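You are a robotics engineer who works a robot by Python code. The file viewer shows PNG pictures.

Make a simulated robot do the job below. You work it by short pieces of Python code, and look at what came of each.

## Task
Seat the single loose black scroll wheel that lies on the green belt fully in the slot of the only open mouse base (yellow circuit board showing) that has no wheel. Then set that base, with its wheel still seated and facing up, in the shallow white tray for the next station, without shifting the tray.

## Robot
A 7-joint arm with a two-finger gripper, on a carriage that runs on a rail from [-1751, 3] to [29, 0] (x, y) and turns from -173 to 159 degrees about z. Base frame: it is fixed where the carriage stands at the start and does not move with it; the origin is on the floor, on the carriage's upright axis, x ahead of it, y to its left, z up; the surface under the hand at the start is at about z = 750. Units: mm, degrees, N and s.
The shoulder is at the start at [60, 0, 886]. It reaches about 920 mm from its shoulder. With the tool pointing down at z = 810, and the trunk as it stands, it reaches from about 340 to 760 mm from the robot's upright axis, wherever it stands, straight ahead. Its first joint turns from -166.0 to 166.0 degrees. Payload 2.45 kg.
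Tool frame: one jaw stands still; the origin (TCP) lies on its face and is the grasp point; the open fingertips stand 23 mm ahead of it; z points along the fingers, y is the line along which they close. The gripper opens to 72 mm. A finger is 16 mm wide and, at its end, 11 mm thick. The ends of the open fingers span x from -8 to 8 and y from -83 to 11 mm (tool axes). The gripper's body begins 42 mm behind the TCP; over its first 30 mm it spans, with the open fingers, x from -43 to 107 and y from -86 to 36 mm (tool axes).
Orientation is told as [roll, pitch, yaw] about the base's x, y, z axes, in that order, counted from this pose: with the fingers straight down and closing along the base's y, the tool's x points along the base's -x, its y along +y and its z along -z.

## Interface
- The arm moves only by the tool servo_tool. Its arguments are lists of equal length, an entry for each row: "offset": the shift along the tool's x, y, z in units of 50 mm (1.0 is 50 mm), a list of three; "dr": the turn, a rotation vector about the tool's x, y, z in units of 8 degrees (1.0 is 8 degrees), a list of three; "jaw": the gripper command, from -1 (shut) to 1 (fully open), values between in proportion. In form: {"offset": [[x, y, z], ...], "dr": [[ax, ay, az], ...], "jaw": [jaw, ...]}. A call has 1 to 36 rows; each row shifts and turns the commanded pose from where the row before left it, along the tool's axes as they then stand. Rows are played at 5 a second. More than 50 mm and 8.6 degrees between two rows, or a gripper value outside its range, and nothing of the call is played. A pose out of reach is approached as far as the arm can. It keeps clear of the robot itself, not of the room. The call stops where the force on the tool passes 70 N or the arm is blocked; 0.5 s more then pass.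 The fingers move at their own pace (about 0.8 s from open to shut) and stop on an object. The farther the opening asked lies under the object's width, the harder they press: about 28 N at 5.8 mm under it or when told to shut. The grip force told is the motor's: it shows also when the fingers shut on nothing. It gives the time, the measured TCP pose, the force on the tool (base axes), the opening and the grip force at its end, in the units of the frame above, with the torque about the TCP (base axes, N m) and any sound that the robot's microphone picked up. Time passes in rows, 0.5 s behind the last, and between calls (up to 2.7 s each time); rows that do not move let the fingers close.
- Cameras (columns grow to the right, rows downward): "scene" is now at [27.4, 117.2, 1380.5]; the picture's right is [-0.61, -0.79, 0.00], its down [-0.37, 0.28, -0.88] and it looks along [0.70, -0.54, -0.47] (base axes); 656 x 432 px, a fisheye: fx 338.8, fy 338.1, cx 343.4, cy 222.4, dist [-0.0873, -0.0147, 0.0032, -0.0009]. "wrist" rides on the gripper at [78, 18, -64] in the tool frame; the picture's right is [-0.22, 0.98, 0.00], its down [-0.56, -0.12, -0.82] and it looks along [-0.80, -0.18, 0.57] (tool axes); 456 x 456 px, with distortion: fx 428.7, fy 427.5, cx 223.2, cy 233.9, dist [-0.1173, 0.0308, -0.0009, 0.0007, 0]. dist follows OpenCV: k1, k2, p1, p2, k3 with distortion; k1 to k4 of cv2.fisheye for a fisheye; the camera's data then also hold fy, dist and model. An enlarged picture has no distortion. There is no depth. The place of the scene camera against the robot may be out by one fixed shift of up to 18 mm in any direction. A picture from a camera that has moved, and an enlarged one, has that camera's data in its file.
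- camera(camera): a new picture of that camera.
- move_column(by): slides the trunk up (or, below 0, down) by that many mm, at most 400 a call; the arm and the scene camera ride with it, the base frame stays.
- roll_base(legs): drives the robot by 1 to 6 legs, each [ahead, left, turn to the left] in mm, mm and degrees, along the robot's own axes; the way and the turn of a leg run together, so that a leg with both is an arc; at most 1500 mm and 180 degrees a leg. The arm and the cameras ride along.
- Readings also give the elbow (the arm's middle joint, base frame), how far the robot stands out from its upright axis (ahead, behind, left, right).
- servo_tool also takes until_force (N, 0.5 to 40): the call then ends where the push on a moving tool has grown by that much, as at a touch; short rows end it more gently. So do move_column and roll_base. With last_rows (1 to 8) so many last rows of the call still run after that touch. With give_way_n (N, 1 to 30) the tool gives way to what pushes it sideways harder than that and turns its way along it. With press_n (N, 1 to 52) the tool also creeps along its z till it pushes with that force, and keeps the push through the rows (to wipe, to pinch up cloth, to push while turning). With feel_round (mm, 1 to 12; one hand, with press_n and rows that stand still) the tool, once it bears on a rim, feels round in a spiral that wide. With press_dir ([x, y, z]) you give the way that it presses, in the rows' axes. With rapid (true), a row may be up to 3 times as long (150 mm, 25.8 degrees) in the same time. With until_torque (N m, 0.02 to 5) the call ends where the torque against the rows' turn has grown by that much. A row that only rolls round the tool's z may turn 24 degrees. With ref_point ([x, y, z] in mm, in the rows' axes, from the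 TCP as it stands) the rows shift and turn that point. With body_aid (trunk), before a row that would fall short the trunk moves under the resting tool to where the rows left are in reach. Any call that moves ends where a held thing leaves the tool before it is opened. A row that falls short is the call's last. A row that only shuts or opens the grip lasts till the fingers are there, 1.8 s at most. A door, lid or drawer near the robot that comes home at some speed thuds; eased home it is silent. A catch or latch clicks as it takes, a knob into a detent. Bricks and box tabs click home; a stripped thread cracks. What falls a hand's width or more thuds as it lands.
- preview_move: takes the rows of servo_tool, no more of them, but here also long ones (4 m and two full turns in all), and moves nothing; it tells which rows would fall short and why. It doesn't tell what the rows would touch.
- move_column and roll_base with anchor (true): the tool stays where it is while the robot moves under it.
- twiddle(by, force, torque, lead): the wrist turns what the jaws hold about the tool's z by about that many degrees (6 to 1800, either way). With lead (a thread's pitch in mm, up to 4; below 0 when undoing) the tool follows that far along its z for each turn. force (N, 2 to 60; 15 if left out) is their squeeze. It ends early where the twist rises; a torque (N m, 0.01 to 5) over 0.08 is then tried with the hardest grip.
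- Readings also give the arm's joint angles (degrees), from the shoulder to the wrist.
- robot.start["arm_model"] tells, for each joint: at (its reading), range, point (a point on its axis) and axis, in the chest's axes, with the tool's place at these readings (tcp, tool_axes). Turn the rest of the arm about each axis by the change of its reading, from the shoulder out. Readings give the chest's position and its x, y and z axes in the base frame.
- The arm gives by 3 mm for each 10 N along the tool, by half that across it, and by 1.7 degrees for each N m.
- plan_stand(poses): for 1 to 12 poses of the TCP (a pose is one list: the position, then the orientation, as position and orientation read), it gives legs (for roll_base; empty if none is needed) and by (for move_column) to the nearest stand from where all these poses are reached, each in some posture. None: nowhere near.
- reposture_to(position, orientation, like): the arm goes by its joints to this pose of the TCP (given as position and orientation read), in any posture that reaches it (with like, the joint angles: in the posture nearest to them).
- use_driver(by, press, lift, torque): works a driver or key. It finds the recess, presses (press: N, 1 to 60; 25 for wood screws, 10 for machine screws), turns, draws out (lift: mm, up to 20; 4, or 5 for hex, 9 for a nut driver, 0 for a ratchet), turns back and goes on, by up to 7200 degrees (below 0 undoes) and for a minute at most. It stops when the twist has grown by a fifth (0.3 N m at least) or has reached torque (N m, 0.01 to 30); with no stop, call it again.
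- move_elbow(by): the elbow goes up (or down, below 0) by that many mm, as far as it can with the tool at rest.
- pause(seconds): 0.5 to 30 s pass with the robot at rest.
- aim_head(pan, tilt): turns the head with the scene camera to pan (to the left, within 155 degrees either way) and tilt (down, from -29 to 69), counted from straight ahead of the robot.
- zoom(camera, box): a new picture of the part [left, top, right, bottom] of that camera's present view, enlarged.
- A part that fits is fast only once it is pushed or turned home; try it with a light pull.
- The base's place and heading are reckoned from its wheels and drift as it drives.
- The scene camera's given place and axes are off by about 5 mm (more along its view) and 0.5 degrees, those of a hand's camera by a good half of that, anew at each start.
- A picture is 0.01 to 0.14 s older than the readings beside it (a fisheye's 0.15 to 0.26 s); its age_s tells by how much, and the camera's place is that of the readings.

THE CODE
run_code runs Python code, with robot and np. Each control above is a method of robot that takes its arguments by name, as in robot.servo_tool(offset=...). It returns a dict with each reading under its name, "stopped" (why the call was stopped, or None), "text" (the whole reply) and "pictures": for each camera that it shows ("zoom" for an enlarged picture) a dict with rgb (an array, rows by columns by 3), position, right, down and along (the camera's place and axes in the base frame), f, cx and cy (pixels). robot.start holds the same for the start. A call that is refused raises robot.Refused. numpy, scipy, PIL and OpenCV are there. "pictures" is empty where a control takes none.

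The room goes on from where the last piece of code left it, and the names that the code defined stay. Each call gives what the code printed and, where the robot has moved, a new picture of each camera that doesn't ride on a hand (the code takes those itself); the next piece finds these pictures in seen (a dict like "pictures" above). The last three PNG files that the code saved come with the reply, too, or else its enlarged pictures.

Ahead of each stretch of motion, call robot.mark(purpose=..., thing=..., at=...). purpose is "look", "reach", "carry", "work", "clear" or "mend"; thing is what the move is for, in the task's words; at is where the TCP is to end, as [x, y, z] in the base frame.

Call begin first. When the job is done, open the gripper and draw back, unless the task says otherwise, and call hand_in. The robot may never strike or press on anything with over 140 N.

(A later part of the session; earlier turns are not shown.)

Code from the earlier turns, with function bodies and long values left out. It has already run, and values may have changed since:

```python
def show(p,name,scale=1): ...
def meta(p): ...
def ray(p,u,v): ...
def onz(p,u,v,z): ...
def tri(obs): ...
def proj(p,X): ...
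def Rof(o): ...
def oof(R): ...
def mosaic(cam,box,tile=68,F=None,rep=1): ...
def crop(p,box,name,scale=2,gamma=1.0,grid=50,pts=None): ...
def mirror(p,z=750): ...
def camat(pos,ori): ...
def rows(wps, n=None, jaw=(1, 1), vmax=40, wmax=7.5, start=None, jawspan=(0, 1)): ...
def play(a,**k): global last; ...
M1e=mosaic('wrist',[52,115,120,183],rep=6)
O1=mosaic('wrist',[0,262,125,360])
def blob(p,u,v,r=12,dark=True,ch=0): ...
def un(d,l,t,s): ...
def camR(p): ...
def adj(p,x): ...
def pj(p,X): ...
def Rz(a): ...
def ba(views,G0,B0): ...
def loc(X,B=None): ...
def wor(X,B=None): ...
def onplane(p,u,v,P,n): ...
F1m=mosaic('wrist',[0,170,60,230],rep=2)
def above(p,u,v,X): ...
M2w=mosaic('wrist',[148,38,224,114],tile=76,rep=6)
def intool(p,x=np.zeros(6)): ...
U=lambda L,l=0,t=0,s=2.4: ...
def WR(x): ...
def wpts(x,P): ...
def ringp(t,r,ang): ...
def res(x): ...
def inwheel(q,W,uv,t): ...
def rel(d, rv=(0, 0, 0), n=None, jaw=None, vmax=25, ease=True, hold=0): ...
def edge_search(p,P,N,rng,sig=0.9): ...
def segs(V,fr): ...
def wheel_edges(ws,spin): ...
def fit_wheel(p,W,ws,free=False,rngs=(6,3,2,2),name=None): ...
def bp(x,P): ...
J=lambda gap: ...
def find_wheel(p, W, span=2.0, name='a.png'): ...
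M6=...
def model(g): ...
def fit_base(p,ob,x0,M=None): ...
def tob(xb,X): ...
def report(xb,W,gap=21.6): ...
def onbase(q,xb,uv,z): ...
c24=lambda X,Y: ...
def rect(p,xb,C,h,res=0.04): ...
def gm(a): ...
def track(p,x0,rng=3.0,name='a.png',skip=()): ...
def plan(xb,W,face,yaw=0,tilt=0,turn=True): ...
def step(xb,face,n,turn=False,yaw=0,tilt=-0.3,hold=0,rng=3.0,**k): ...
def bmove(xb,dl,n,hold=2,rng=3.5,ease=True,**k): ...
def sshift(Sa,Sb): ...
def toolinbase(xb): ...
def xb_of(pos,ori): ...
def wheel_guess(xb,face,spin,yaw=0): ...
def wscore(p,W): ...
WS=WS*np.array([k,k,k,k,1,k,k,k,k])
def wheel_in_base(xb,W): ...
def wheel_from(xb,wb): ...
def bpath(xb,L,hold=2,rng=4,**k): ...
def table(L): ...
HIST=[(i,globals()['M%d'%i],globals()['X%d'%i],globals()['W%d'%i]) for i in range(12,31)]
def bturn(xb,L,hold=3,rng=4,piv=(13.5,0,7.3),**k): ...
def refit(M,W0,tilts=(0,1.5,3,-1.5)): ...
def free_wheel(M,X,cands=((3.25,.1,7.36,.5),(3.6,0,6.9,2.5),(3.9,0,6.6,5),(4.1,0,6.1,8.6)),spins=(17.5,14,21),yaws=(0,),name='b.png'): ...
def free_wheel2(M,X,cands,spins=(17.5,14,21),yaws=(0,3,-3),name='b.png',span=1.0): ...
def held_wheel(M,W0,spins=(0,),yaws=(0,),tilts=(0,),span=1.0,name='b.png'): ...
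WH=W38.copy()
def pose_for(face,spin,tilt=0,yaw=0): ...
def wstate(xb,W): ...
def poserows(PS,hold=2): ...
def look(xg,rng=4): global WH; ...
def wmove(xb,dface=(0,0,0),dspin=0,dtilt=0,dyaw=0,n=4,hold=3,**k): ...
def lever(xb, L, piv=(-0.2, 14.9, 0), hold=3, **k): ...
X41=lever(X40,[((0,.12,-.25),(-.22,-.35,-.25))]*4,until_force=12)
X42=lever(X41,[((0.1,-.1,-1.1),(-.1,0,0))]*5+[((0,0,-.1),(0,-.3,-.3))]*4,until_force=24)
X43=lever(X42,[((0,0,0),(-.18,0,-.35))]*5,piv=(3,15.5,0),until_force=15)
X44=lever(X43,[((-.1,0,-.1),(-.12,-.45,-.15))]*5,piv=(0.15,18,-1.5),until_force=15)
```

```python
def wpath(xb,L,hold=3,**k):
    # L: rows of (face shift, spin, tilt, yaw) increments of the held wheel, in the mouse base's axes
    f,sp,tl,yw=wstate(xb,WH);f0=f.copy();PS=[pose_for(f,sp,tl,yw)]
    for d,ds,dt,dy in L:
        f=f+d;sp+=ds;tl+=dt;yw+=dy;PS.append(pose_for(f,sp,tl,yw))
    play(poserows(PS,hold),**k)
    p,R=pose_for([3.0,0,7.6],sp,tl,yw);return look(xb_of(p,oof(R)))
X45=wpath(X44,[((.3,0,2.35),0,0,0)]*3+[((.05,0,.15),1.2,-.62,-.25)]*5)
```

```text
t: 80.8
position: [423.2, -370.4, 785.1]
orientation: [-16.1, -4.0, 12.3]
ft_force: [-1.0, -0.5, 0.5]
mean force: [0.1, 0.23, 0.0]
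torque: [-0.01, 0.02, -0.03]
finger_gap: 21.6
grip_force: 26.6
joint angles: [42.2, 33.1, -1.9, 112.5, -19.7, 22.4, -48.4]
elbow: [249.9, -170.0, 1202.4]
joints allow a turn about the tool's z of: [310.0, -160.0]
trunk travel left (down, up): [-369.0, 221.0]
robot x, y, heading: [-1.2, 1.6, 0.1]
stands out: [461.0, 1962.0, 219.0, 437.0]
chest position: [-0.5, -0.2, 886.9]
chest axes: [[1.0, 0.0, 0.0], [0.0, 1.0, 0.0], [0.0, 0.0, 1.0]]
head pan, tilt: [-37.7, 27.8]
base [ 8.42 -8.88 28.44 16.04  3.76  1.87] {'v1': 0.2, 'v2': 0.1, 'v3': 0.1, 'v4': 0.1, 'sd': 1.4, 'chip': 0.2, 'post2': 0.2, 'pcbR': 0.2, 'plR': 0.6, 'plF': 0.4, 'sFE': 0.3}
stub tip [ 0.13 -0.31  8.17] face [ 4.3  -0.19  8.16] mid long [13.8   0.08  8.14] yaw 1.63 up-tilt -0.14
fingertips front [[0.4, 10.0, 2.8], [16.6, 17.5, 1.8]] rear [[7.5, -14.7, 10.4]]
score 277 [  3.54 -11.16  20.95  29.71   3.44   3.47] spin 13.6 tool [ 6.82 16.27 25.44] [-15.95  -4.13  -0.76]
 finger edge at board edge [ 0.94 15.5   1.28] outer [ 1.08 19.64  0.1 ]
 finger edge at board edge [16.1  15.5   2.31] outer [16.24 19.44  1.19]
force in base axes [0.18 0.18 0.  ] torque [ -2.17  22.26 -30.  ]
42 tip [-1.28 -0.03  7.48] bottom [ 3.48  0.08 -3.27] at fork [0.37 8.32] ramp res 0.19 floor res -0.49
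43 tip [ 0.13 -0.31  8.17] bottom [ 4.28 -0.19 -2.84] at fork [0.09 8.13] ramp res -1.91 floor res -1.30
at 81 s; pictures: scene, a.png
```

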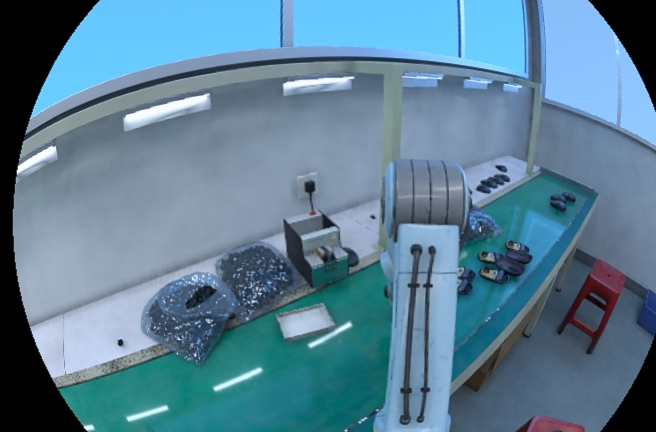

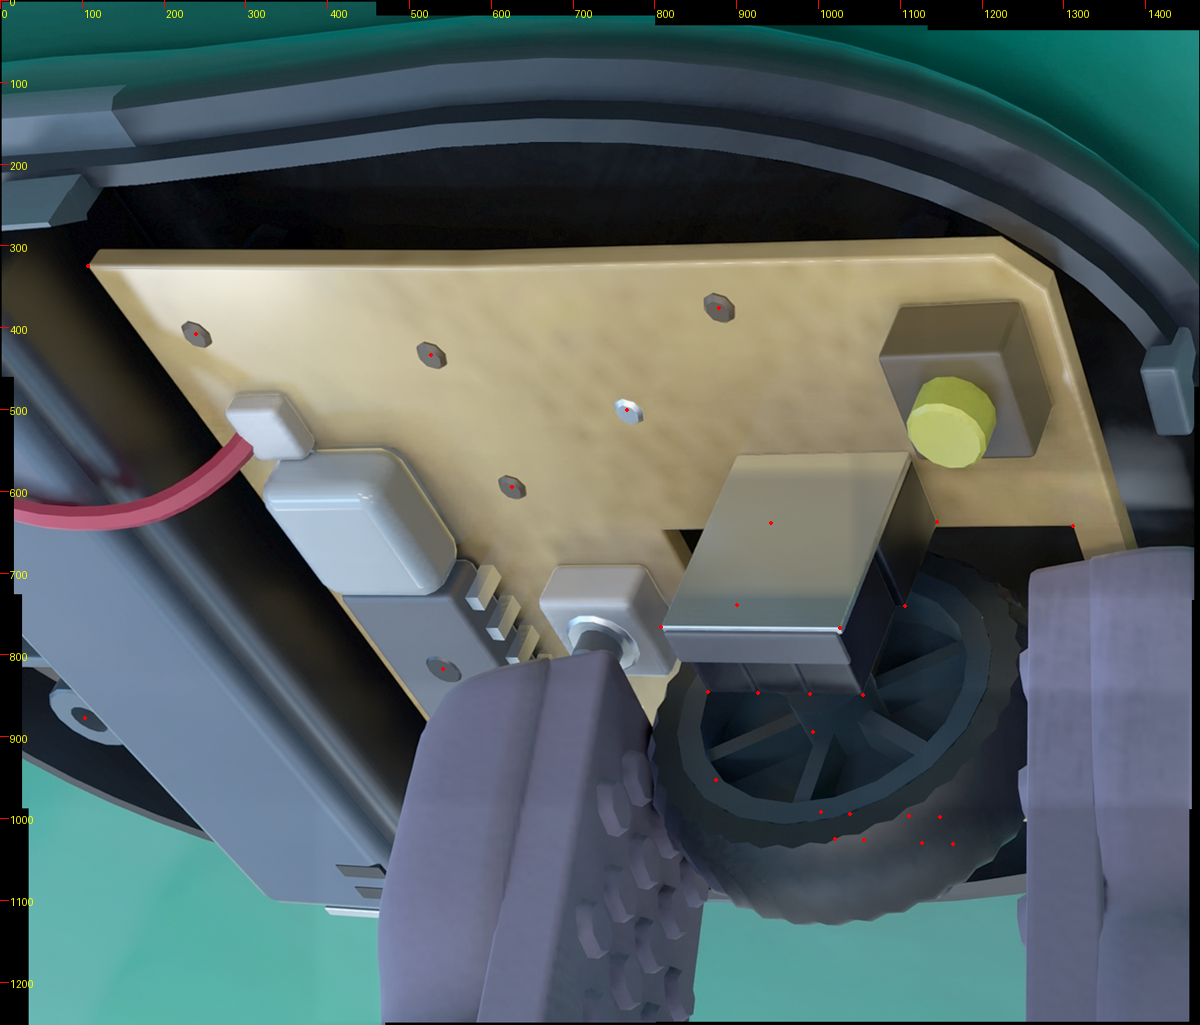

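```python
import inspect
table(HIST)
M=mosaic('wrist',[20,10,250,205],rep=2)
from PIL import Image
print(M.keys(),M['rgb'].shape)
Image.fromarray(np.clip(M['rgb'],0,255).astype(np.uint8)).save('m.png')
w=robot.camera(camera='wrist')['pictures']['wrist'];Image.fromarray(w['rgb']).resize((912,912)).save('w.png')
s=robot.camera(camera='scene')['pictures']['scene'];Image.fromarray(s['rgb']).resize((1312,864)).save('s.png')
```

```text
12 tip [-1.07 -0.03  7.4 ] bottom [ 3.03 -0.01 -3.62] at fork [0.03 7.3 ] ramp res 0.06 floor res 0.07
13 tip [-1.1  -0.06  7.39] bottom [ 3.   -0.05 -3.63] at fork [-0.03  7.29] ramp res 0.09 floor res 0.10
14 tip [-1.03 -0.13  7.54] bottom [ 3.06 -0.16 -3.49] at fork [-0.26  7.42] ramp res -0.11 floor res -0.07
15 tip [-0.83 -0.19  7.53] bottom [ 3.27 -0.23 -3.5 ] at fork [-0.32  7.43] ramp res -0.31 floor res -0.17
16 tip [-1.11 -0.02  7.52] bottom [ 2.98 -0.12 -3.51] at fork [-0.4  7.4] ramp res -0.02 floor res -0.02
17 tip [-0.03 -0.38  5.4 ] bottom [ 5.75 -0.38 -4.85] at fork [-0.38  7.54] ramp res 1.01 floor res 0.02
18 tip [-0.05 -0.36  5.42] bottom [ 5.74 -0.36 -4.82] at fork [-0.34  7.59] ramp res 1.02 floor res -0.01
19 tip [-0.1  -0.32  5.46] bottom [ 5.7  -0.31 -4.77] at fork [-0.31  7.66] ramp res 1.04 floor res -0.03
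20 tip [-0.07 -0.94  5.5 ] bottom [ 5.61 -0.76 -4.79] at fork [-0.32  7.53] ramp res 0.96 floor res 0.02
21 tip [ 0.45 -0.07  7.94] bottom [ 4.59 -0.1  -3.07] at fork [-0.19  7.9 ] ramp res -2.00 floor res -1.22
22 tip [-0.74  0.23  7.48] bottom [ 3.4   0.19 -3.53] at fork [0.09 7.45] ramp res -0.35 floor res -0.20
23 tip [-0.73  0.13  7.  ] bottom [ 3.65  0.09 -3.92] at fork [-0.01  7.28] ramp res 0.12 floor res 0.08
24 tip [-0.87  0.17  6.99] bottom [ 3.54  0.1  -3.91] at fork [-0.09  7.32] ramp res 0.27 floor res 0.12
25 tip [-0.72  0.17  7.1 ] bottom [ 3.63  0.07 -3.82] at fork [-0.2   7.36] ramp res 0.01 floor res -0.02
26 tip [-0.75 -0.06  7.14] bottom [ 3.53 -0.06 -3.82] at fork [-0.08  7.29] ramp res 0.00 floor res 0.03
27 tip [-0.86  0.13  7.28] bottom [ 3.38  0.11 -3.69] at fork [0.06 7.38] ramp res -0.03 floor res -0.03
28 tip [-1.03  0.2   7.55] bottom [ 3.03  0.18 -3.49] at fork [0.11 7.39] ramp res -0.13 floor res -0.06
29 tip [-1.26  0.02  7.65] bottom [ 2.7  -0.   -3.43] at fork [-0.06  7.35] ramp res 0.00 floor res 0.03
30 tip [-1.26  0.    7.69] bottom [ 2.63 -0.02 -3.41] at fork [-0.08  7.3 ] ramp res -0.04 floor res 0.05
31 tip [-1.28 -0.02  7.57] bottom [ 2.72 -0.05 -3.49] at fork [-0.11  7.34] ramp res 0.10 floor res 0.08
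32 tip [-1.2   0.01  7.32] bottom [ 3.38 -0.07 -3.51] at fork [-0.28  7.9 ] ramp res 0.26 floor res -0.21
33 tip [-0.88 -0.42  7.5 ] bottom [ 3.16 -0.45 -3.54] at fork [-0.53  7.33] ramp res -0.23 floor res -0.07
34 tip [-1.19  0.05  7.67] bottom [ 2.76  0.05 -3.41] at fork [0.05 7.37] ramp res -0.09 floor res -0.02
35 tip [-0.92  0.21  7.33] bottom [ 3.34  0.2  -3.64] at fork [0.2  7.45] ramp res -0.02 floor res -0.06
36 tip [-0.03 -1.2   5.6 ] bottom [ 5.63 -0.98 -4.69] at fork [-0.42  7.6 ] ramp res 0.82 floor res -0.08
37 tip [-0.3   0.04  7.94] bottom [ 3.83  0.08 -3.07] at fork [0.17 7.89] ramp res -1.26 floor res -0.86
38 tip [-0.98 -0.25  7.46] bottom [ 3.09 -0.08 -3.56] at fork [0.34 7.34] ramp res -0.09 floor res -0.02
39 tip [-1.23 -0.07  7.56] bottom [ 3.09  0.05 -3.37] at fork [0.38 7.77] ramp res 0.05 floor res -0.21
40 tip [-1.31 -0.01  7.54] bottom [ 3.13  0.1  -3.35] at fork [0.38 7.92] ramp res 0.16 floor res -0.25
41 tip [-1.35  0.02  7.57] bottom [ 3.14  0.12 -3.3 ] at fork [0.4  8.02] ramp res 0.17 floor res -0.30
42 tip [-1.28 -0.03  7.48] bottom [ 3.48  0.08 -3.27] at fork [0.37 8.32] ramp res 0.19 floor res -0.49
43 tip [ 0.13 -0.31  8.17] bottom [ 4.28 -0.19 -2.84] at fork [0.09 8.13] ramp res -1.91 floor res -1.30
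dict_keys(['position', 'right', 'down', 'along', 'f', 'cx', 'cy', 'rgb', 'tcp', 'ori']) (1254, 1467, 3)
at 81 s; pictures: m.png, w.png, s.png
```

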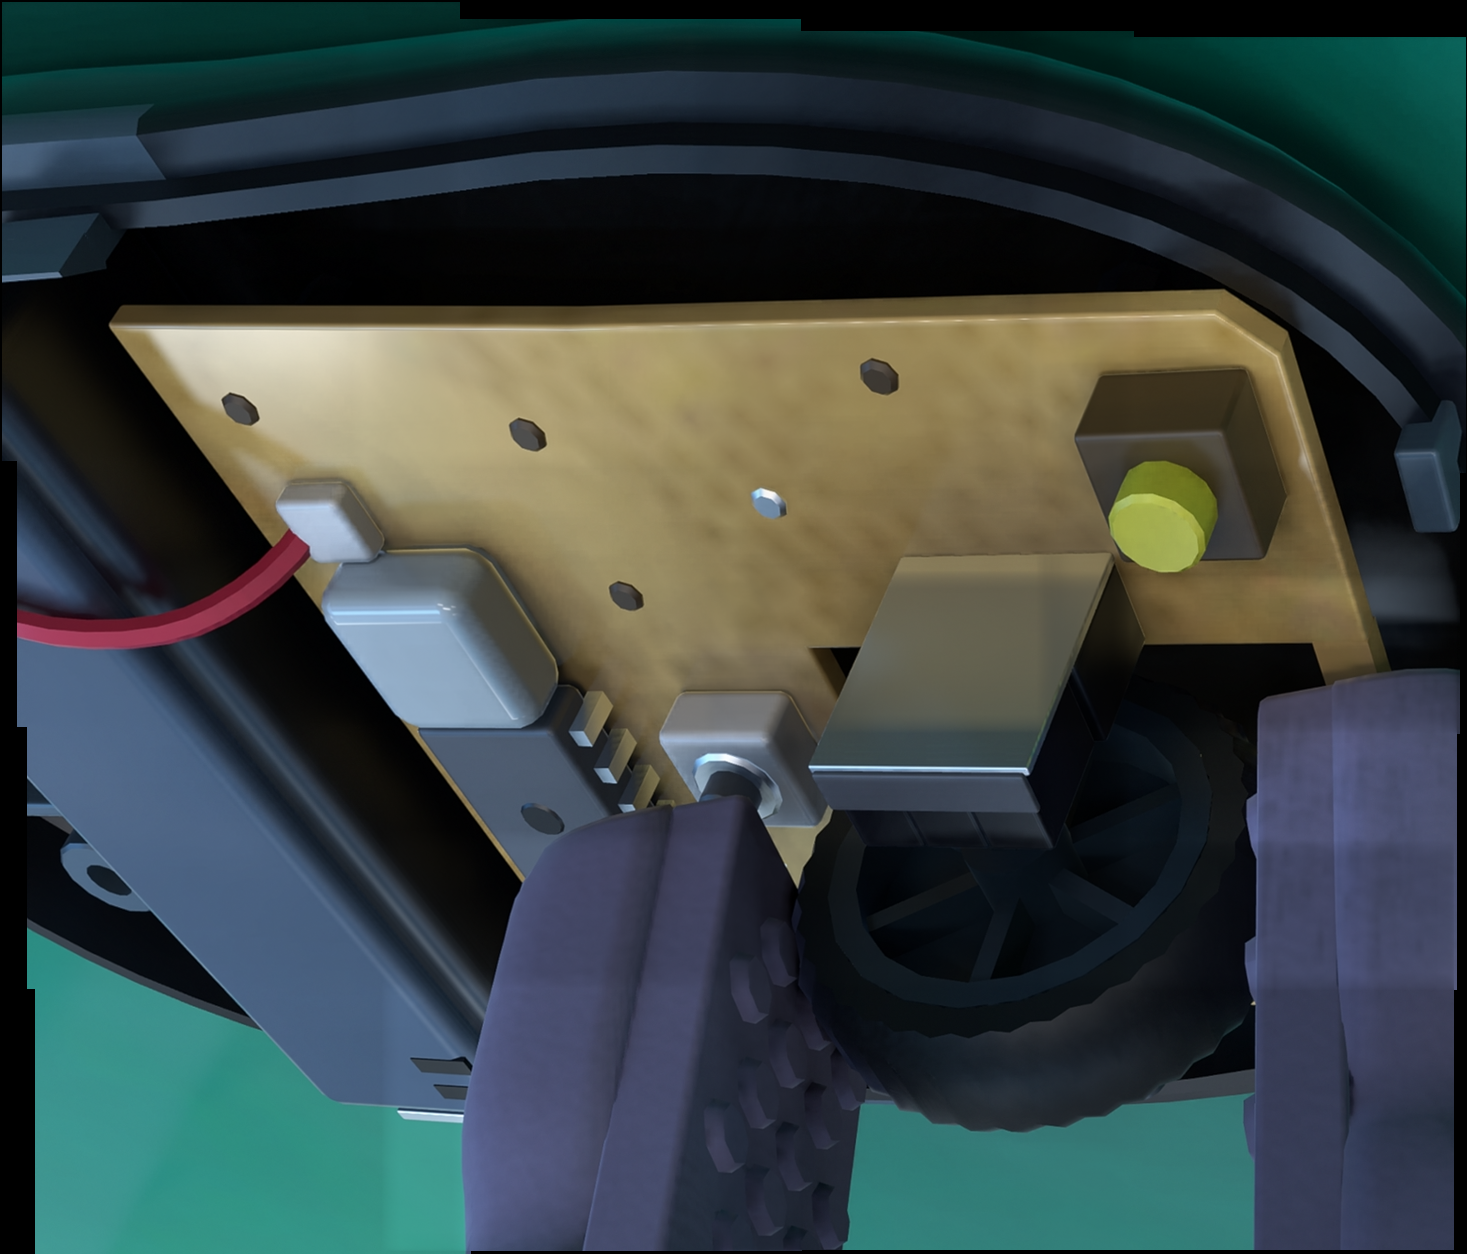

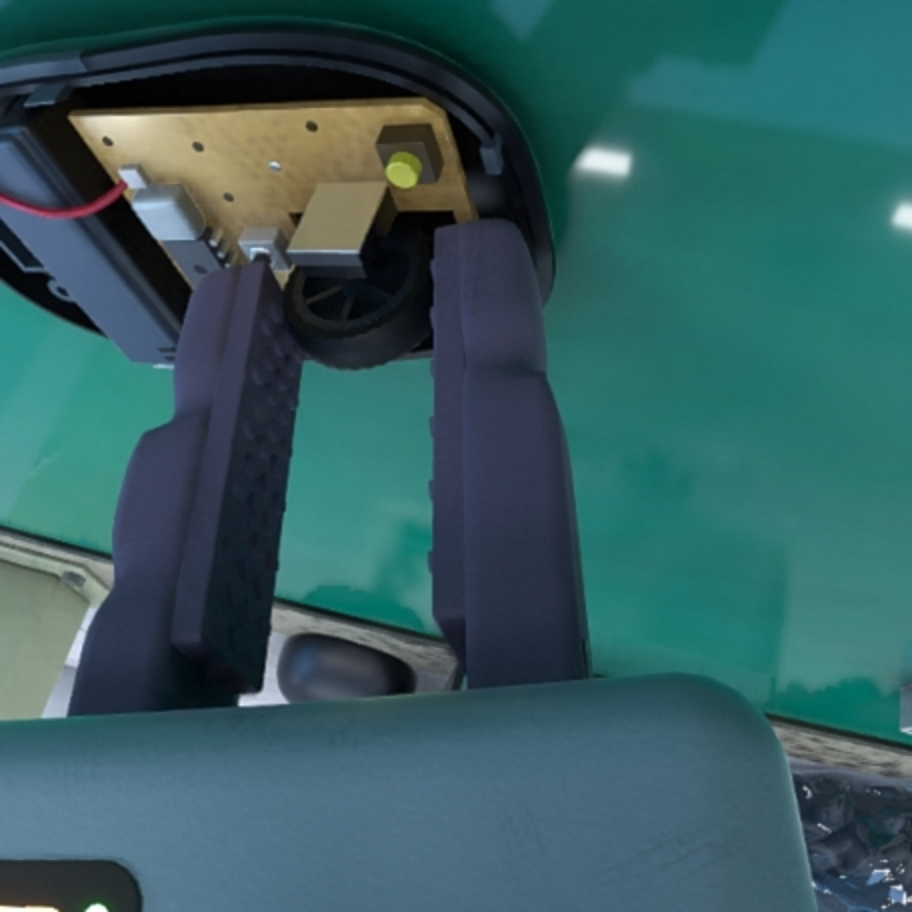

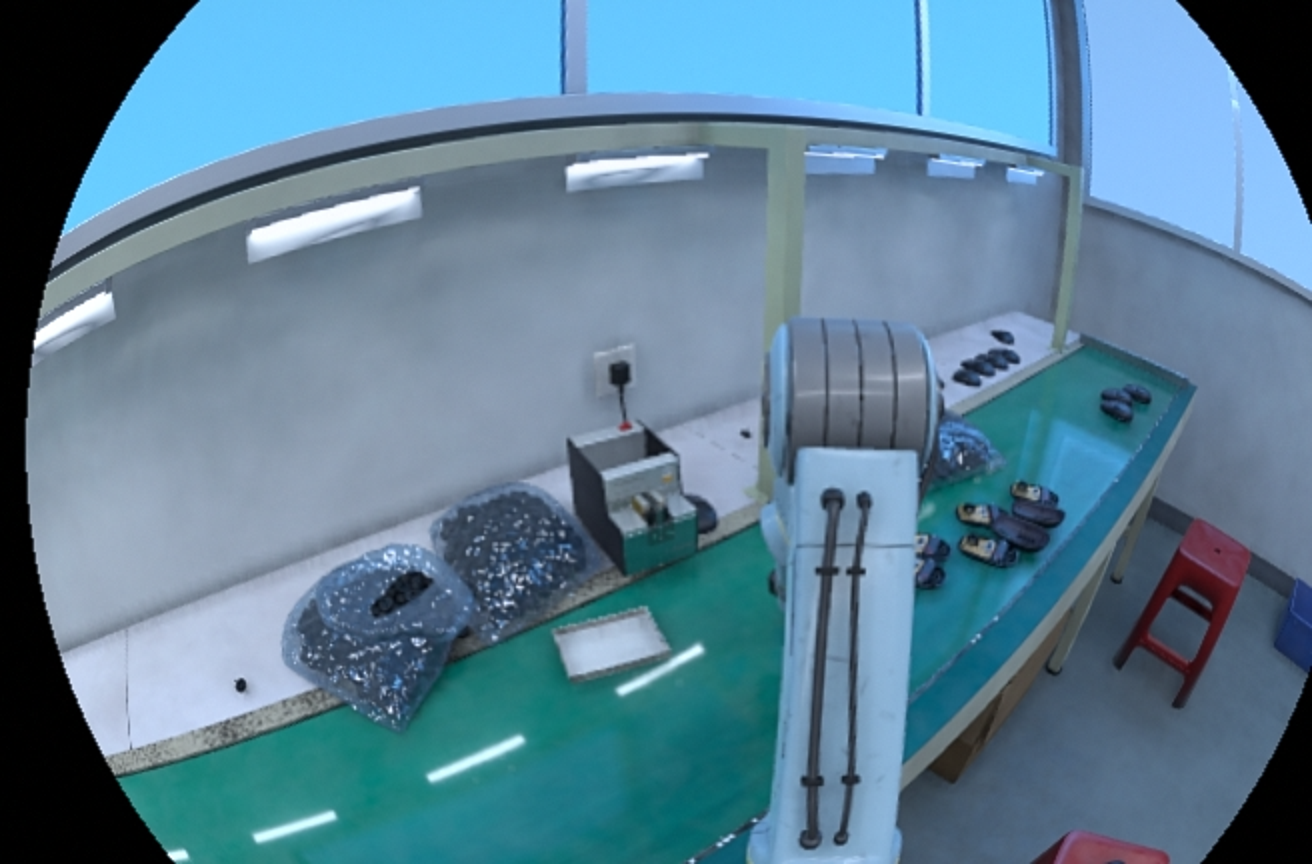

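```python
crop(M1e,[0,0,431,431],'a.png',scale=3,gamma=.5)
crop(M6,[700,500,1400,1250],'b.png',scale=1.8,gamma=.5)
crop(M2w,[0,0,483,483],'c.png',scale=2.5,gamma=.5)
```

```text
at 81 s; pictures: a.png, b.png, c.png
```

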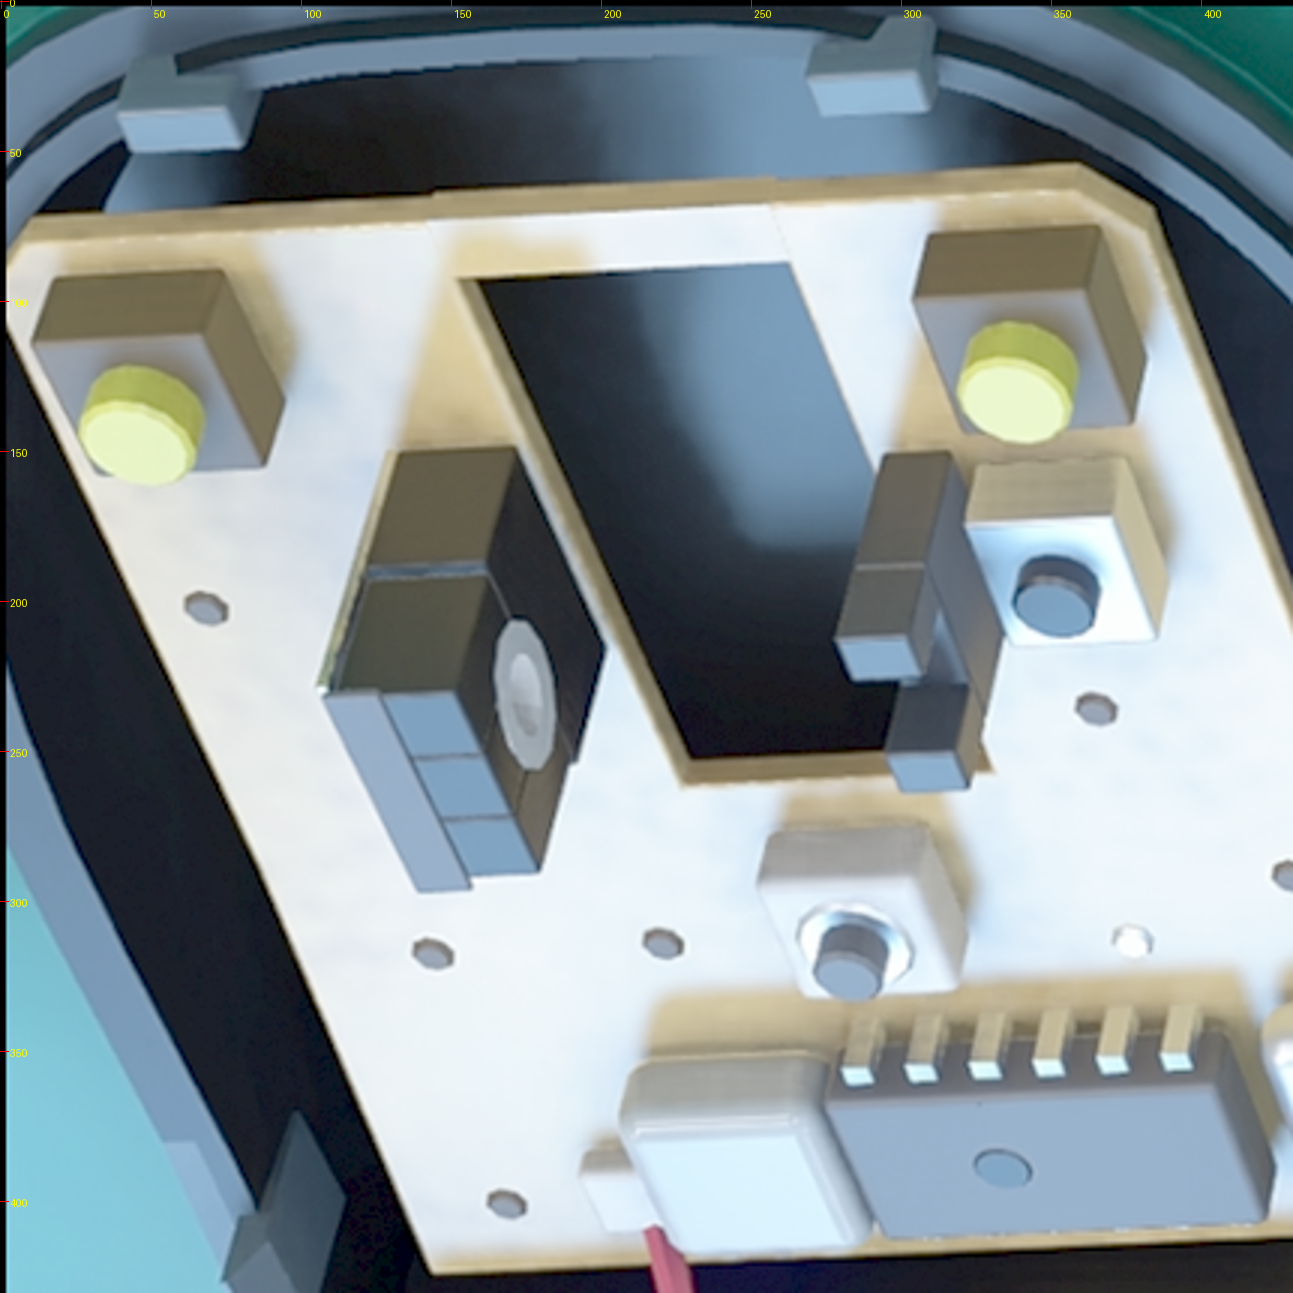

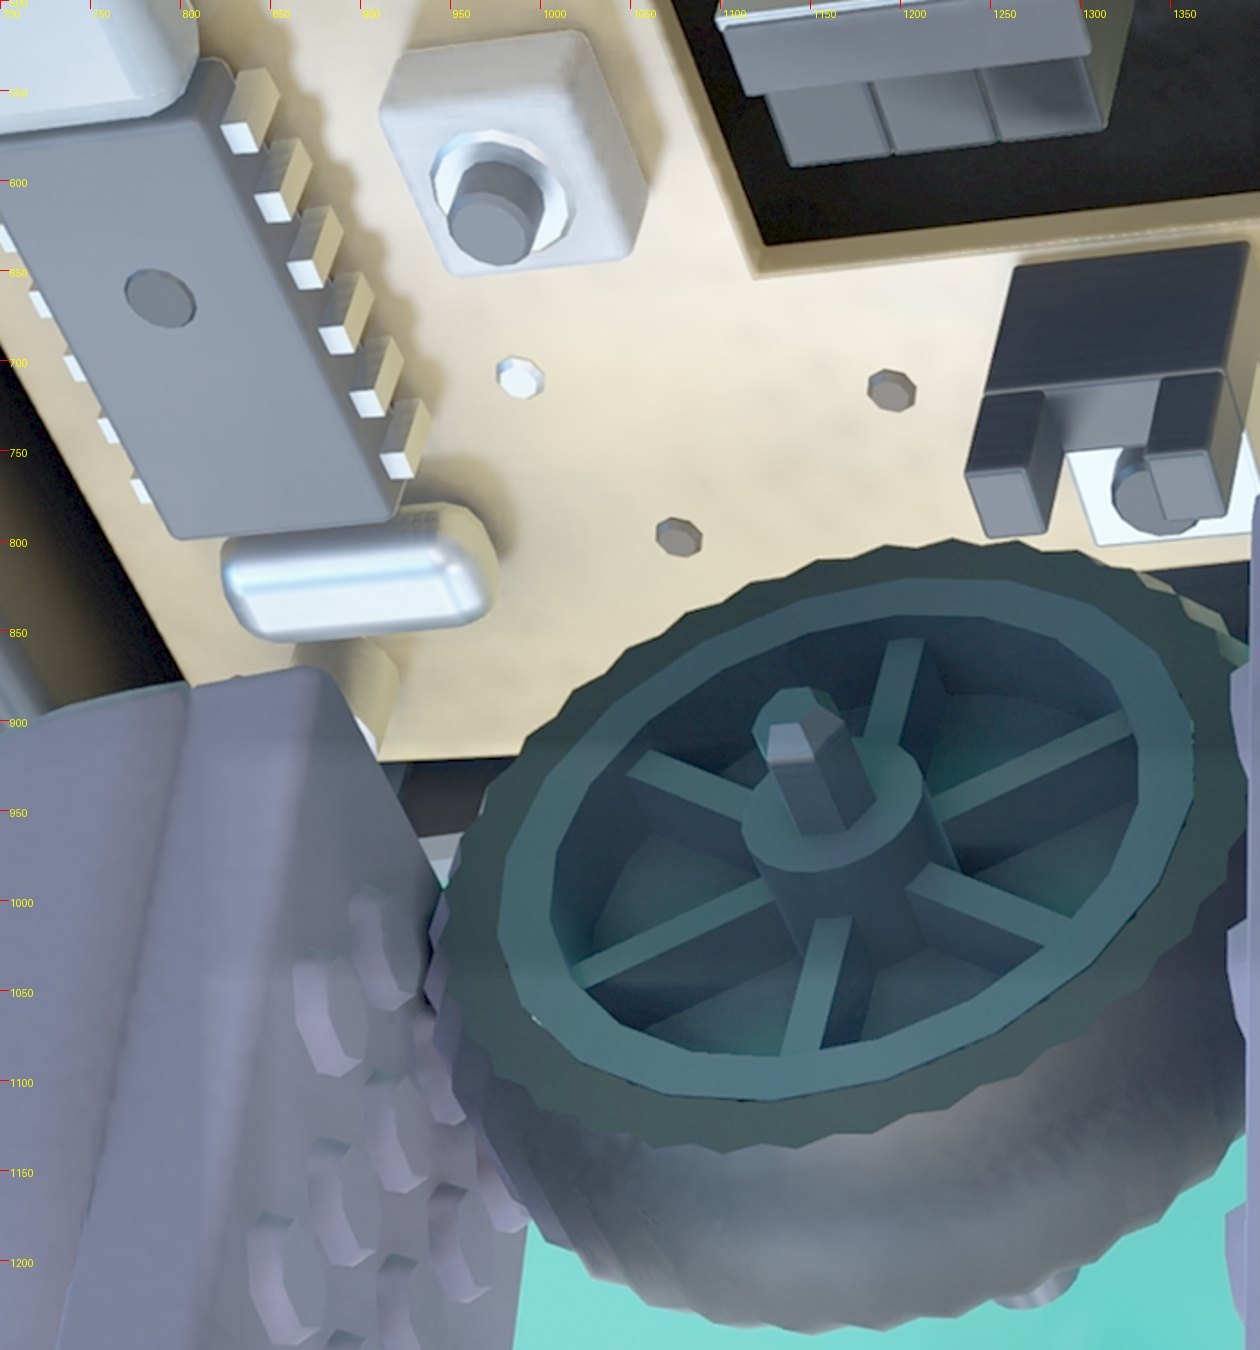

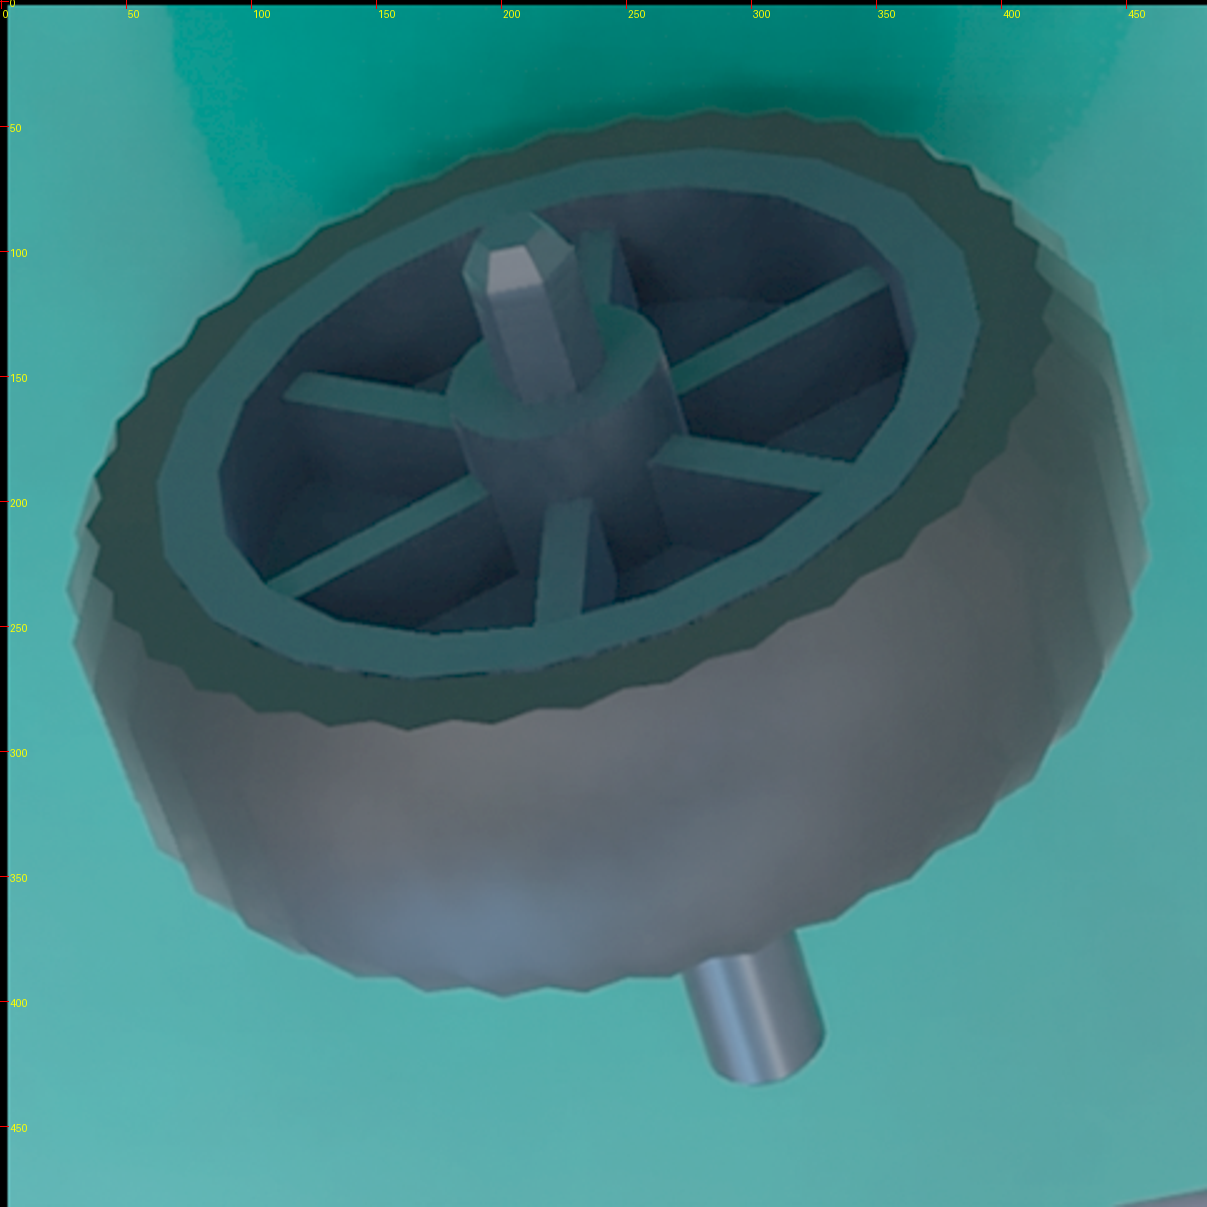

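```python
for nm,M_,X_,W_ in HIST:
    f,sp,tl,yw=wstate(X_,W_);P=tob(X_,wpts(W_,[[-4.17,0,0]]))[0]
    print(nm,P,'spin %.1f tilt %.1f yaw %.1f'%(sp,tl,yw))
crop(M1e,[150,190,200,270],'a.png',scale=14,gamma=.7,grid=10)
print(WS if np.size(WS)<30 else type(WS))
```

```text
12 [-1.17  0.03  7.52] spin 15.0 tilt -0.4 yaw 0.2
13 [-1.2  -0.    7.51] spin 15.0 tilt -0.4 yaw 0.1
14 [-1.14 -0.07  7.65] spin 15.1 tilt -0.4 yaw -0.5
15 [-0.93 -0.13  7.64] spin 15.1 tilt -0.4 yaw -0.5
16 [-1.21  0.04  7.63] spin 15.1 tilt -0.5 yaw -1.4
17 [-0.03 -0.38  5.4 ] spin 15.6 tilt 8.6 yaw -0.0
18 [-0.05 -0.36  5.42] spin 15.5 tilt 8.7 yaw 0.1
19 [-0.1  -0.32  5.46] spin 15.5 tilt 8.8 yaw 0.0
20 [-0.07 -0.94  5.5 ] spin 16.2 tilt 8.2 yaw 2.5
21 [ 0.45 -0.07  7.94] spin 16.4 tilt -0.2 yaw -0.5
22 [-0.74  0.23  7.48] spin 16.4 tilt -0.1 yaw -0.5
23 [-0.73  0.13  7.  ] spin 15.8 tilt 1.1 yaw -0.5
24 [-0.87  0.17  6.99] spin 16.4 tilt 1.3 yaw -1.0
25 [-0.72  0.17  7.1 ] spin 16.8 tilt 1.0 yaw -1.5
26 [-0.75 -0.06  7.14] spin 16.8 tilt 0.6 yaw -0.1
27 [-0.86  0.13  7.28] spin 17.1 tilt 0.4 yaw -0.3
28 [-1.03  0.2   7.55] spin 16.9 tilt -0.6 yaw -0.3
29 [-1.26  0.02  7.65] spin 16.9 tilt -1.1 yaw -0.3
30 [-1.26  0.    7.69] spin 16.9 tilt -1.5 yaw -0.3
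31 [-1.28 -0.02  7.57] spin 16.6 tilt -0.9 yaw -0.4
32 [-1.2   0.01  7.32] spin 17.2 tilt 2.2 yaw -1.1
33 [-0.88 -0.42  7.5 ] spin 17.5 tilt -0.6 yaw -0.4
34 [-1.19  0.05  7.67] spin 17.4 tilt -1.1 yaw 0.0
35 [-0.92  0.21  7.33] spin 17.5 tilt 0.5 yaw -0.0
36 [-0.03 -1.2   5.6 ] spin 18.0 tilt 8.0 yaw 3.2
37 [-0.3   0.04  7.94] spin 14.1 tilt -0.2 yaw 0.5
38 [-0.98 -0.25  7.46] spin 10.5 tilt -0.5 yaw 2.2
39 [-1.23 -0.07  7.56] spin 9.3 tilt 0.8 yaw 1.7
40 [-1.31 -0.01  7.54] spin 8.3 tilt 1.4 yaw 1.4
41 [-1.35  0.02  7.57] spin 7.8 tilt 1.7 yaw 1.4
42 [-1.28 -0.03  7.48] spin 6.9 tilt 3.1 yaw 1.5
43 [ 0.13 -0.31  8.17] spin 13.6 tilt -0.1 yaw 1.6
[10.33  6.67  9.05  7.67 14.97 -0.1  -0.1   2.34 -0.9 ]
at 81 s; pictures: a.png
```

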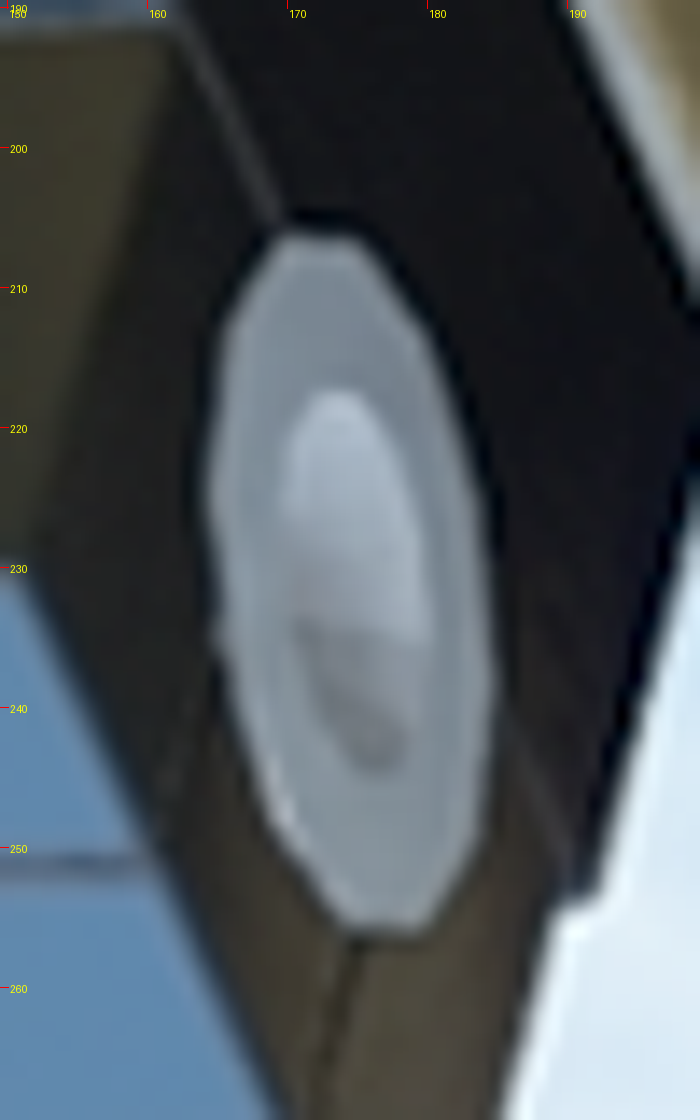

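```python
crop(O1,[0,0,805,635],'a.png',scale=1.7,gamma=.55)
a=F1m['rgb'].astype(float);print(a.shape)
crop(F1m,[0,0,440,440],'b.png',scale=2.5,gamma=.6)
g=M1e['rgb'][205:258,160:190].astype(float).mean(2)
g=np.clip((g-75)/(175-75),0,1)
import matplotlib
```

```text
(440, 440, 3)
Traceback (most recent call last):
  File "code72", line 6, in <module>
    import matplotlib
ModuleNotFoundError: No module named 'matplotlib'
at 81 s; pictures: a.png, b.png
```

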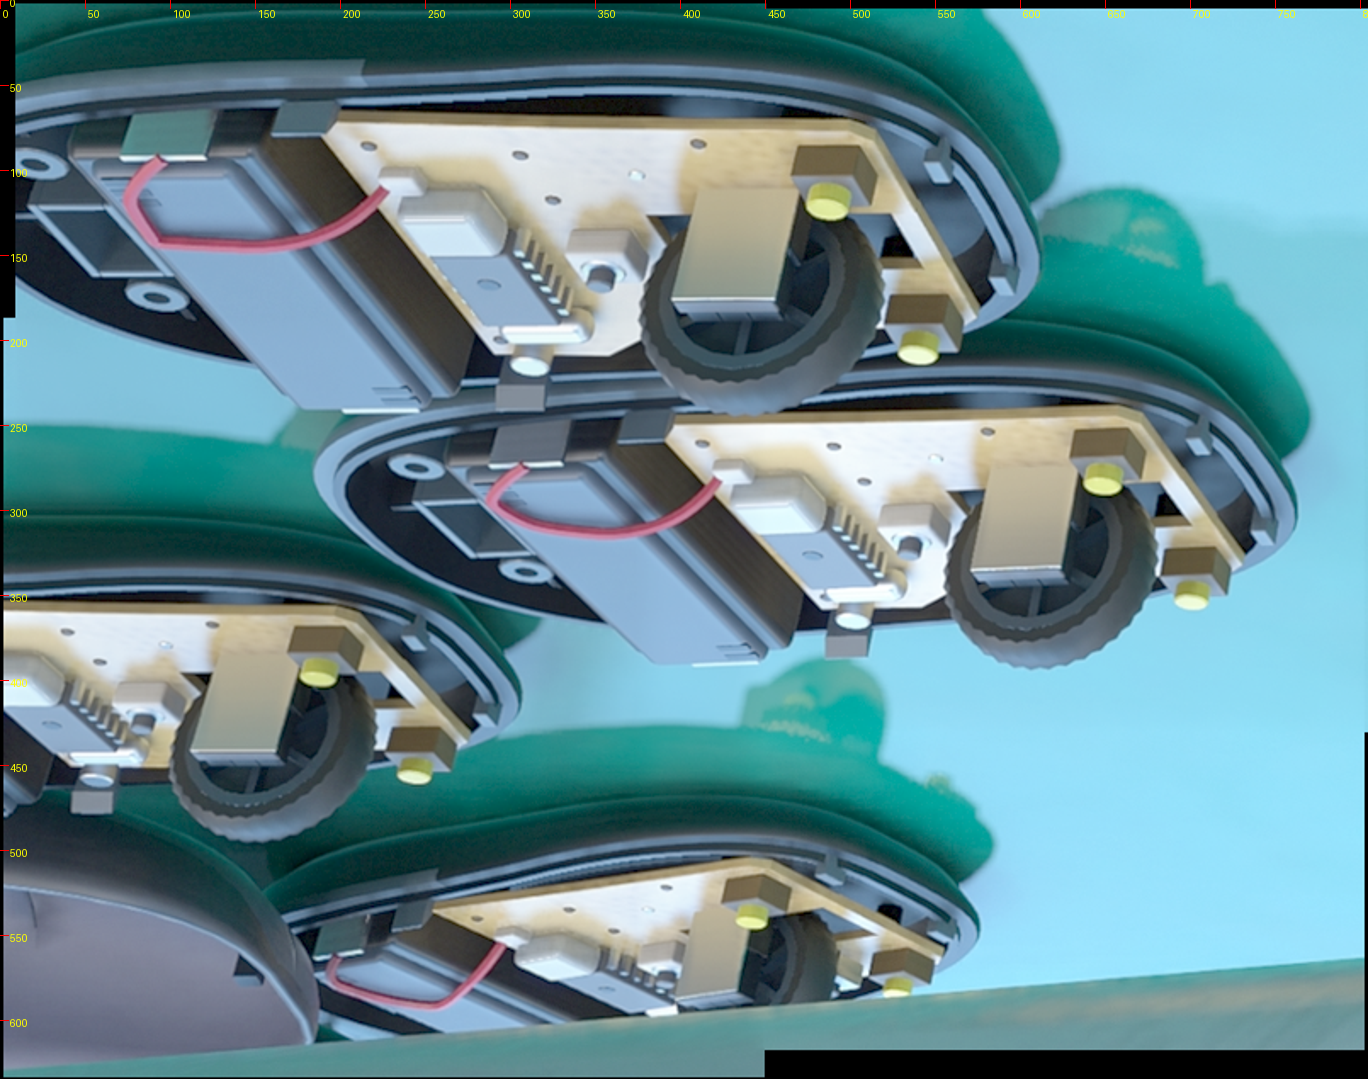

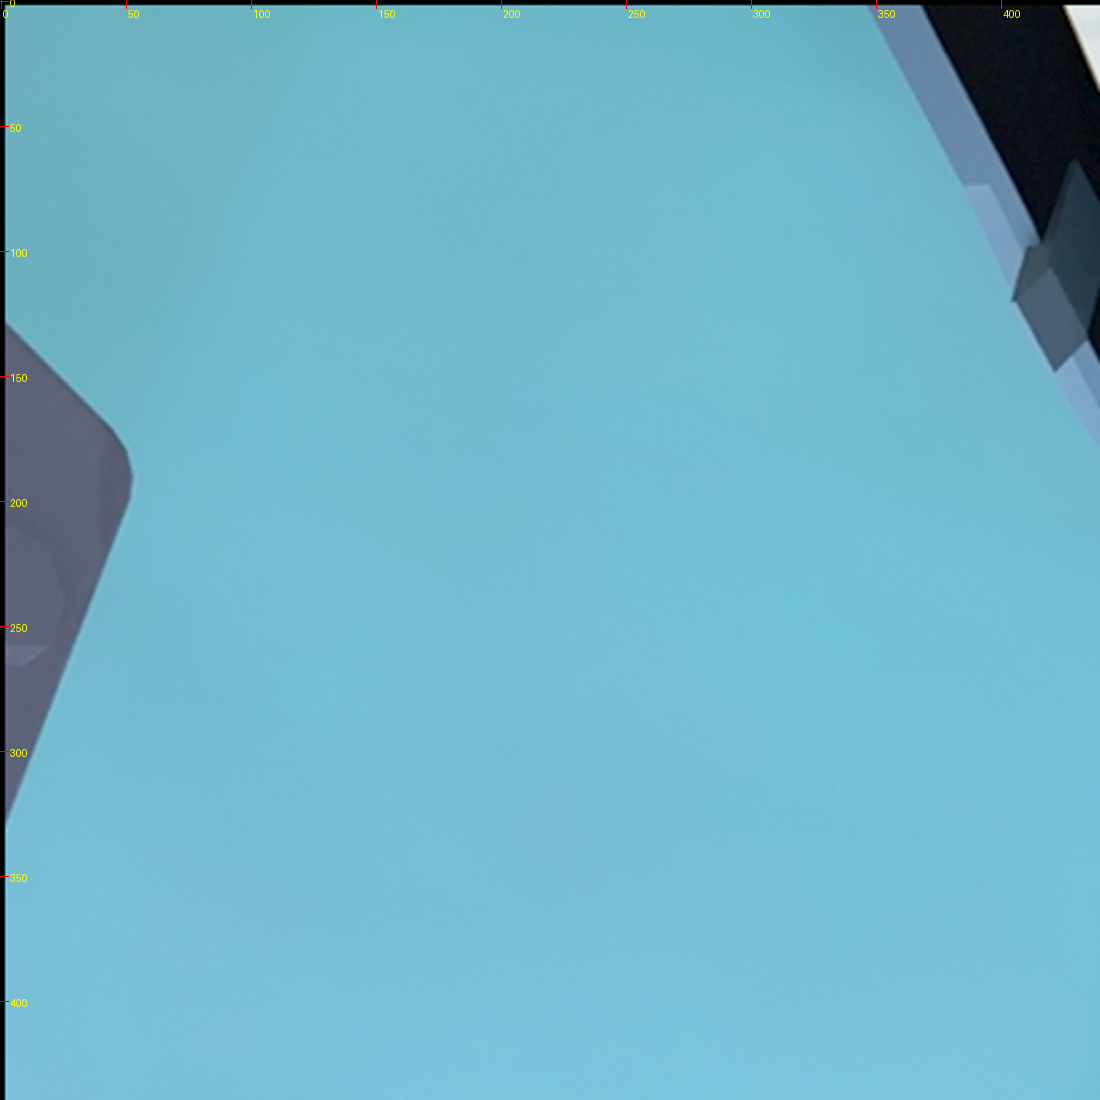

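```python
robot.mark(purpose='work',thing='scroll wheel into the slot of the mouse base',at=[420.5,-370.8,785.0])
X46=wmove(X45,(-2.6,0.2,-0.2),dspin=0.8,dyaw=-1.3,n=5,hold=3)
```

```text
t: 82.5
position: [419.8, -371.3, 785.4]
orientation: [-15.5, -4.1, 10.7]
ft_force: [0.9, 0.3, -0.2]
mean force: [0.24, -0.11, 0.14]
torque: [0.01, -0.01, 0.01]
finger_gap: 21.6
grip_force: 26.3
joint angles: [42.6, 33.2, -1.8, 112.2, -19.1, 23.3, -48.2]
elbow: [245.9, -170.9, 1206.4]
joints allow a turn about the tool's z of: [310.0, -160.0]
trunk travel left (down, up): [-369.0, 221.0]
robot x, y, heading: [-1.2, 1.6, 0.1]
stands out: [459.0, 1962.0, 218.0, 439.0]
chest position: [-0.5, -0.2, 886.9]
chest axes: [[1.0, 0.0, 0.0], [0.0, 1.0, 0.0], [0.0, 0.0, 1.0]]
head pan, tilt: [-37.7, 27.8]
base [ 7.25 -9.17 28.13 15.49  3.14  4.4 ] {'v1': 0.3, 'v2': 0.2, 'v3': 0.3, 'v4': 0.2, 'sd': 1.6, 'pcbR': 0.3, 'plR': 1.2, 'plF': 0.5, 'sFE': 0.2}
stub tip [-1.04 -0.13  7.72] face [ 3.13 -0.2   7.72] mid long [12.63 -0.36  7.73] yaw -0.97 up-tilt 0.03
fingertips front [[-0.3, 10.2, 2.5], [16.2, 17.0, 1.5]] rear [[5.7, -14.9, 9.8]]
score 268 [  3.56 -11.15  20.92  29.7    3.38   3.46] spin 14.3 tool [ 6.38 15.89 25.19] [-15.24  -4.2   -3.41]
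 finger edge at board edge [ 0.49 15.5   1.06] outer [ 0.84 19.83 -0.12]
 finger edge at board edge [15.7  15.5   1.93] outer [15.97 18.93  0.99]
force in base axes [ 0.18 -0.19  0.14] torque [  5.75 -12.92  10.  ]
43 tip [ 0.13 -0.31  8.17] bottom [ 4.28 -0.19 -2.84] at fork [0.09 8.13] ramp res -1.91 floor res -1.30
44 tip [-1.04 -0.13  7.72] bottom [ 3.13 -0.2  -3.28] at fork [-0.39  7.73] ramp res -0.29 floor res -0.33
at 83 s; pictures: scene, a.png
```

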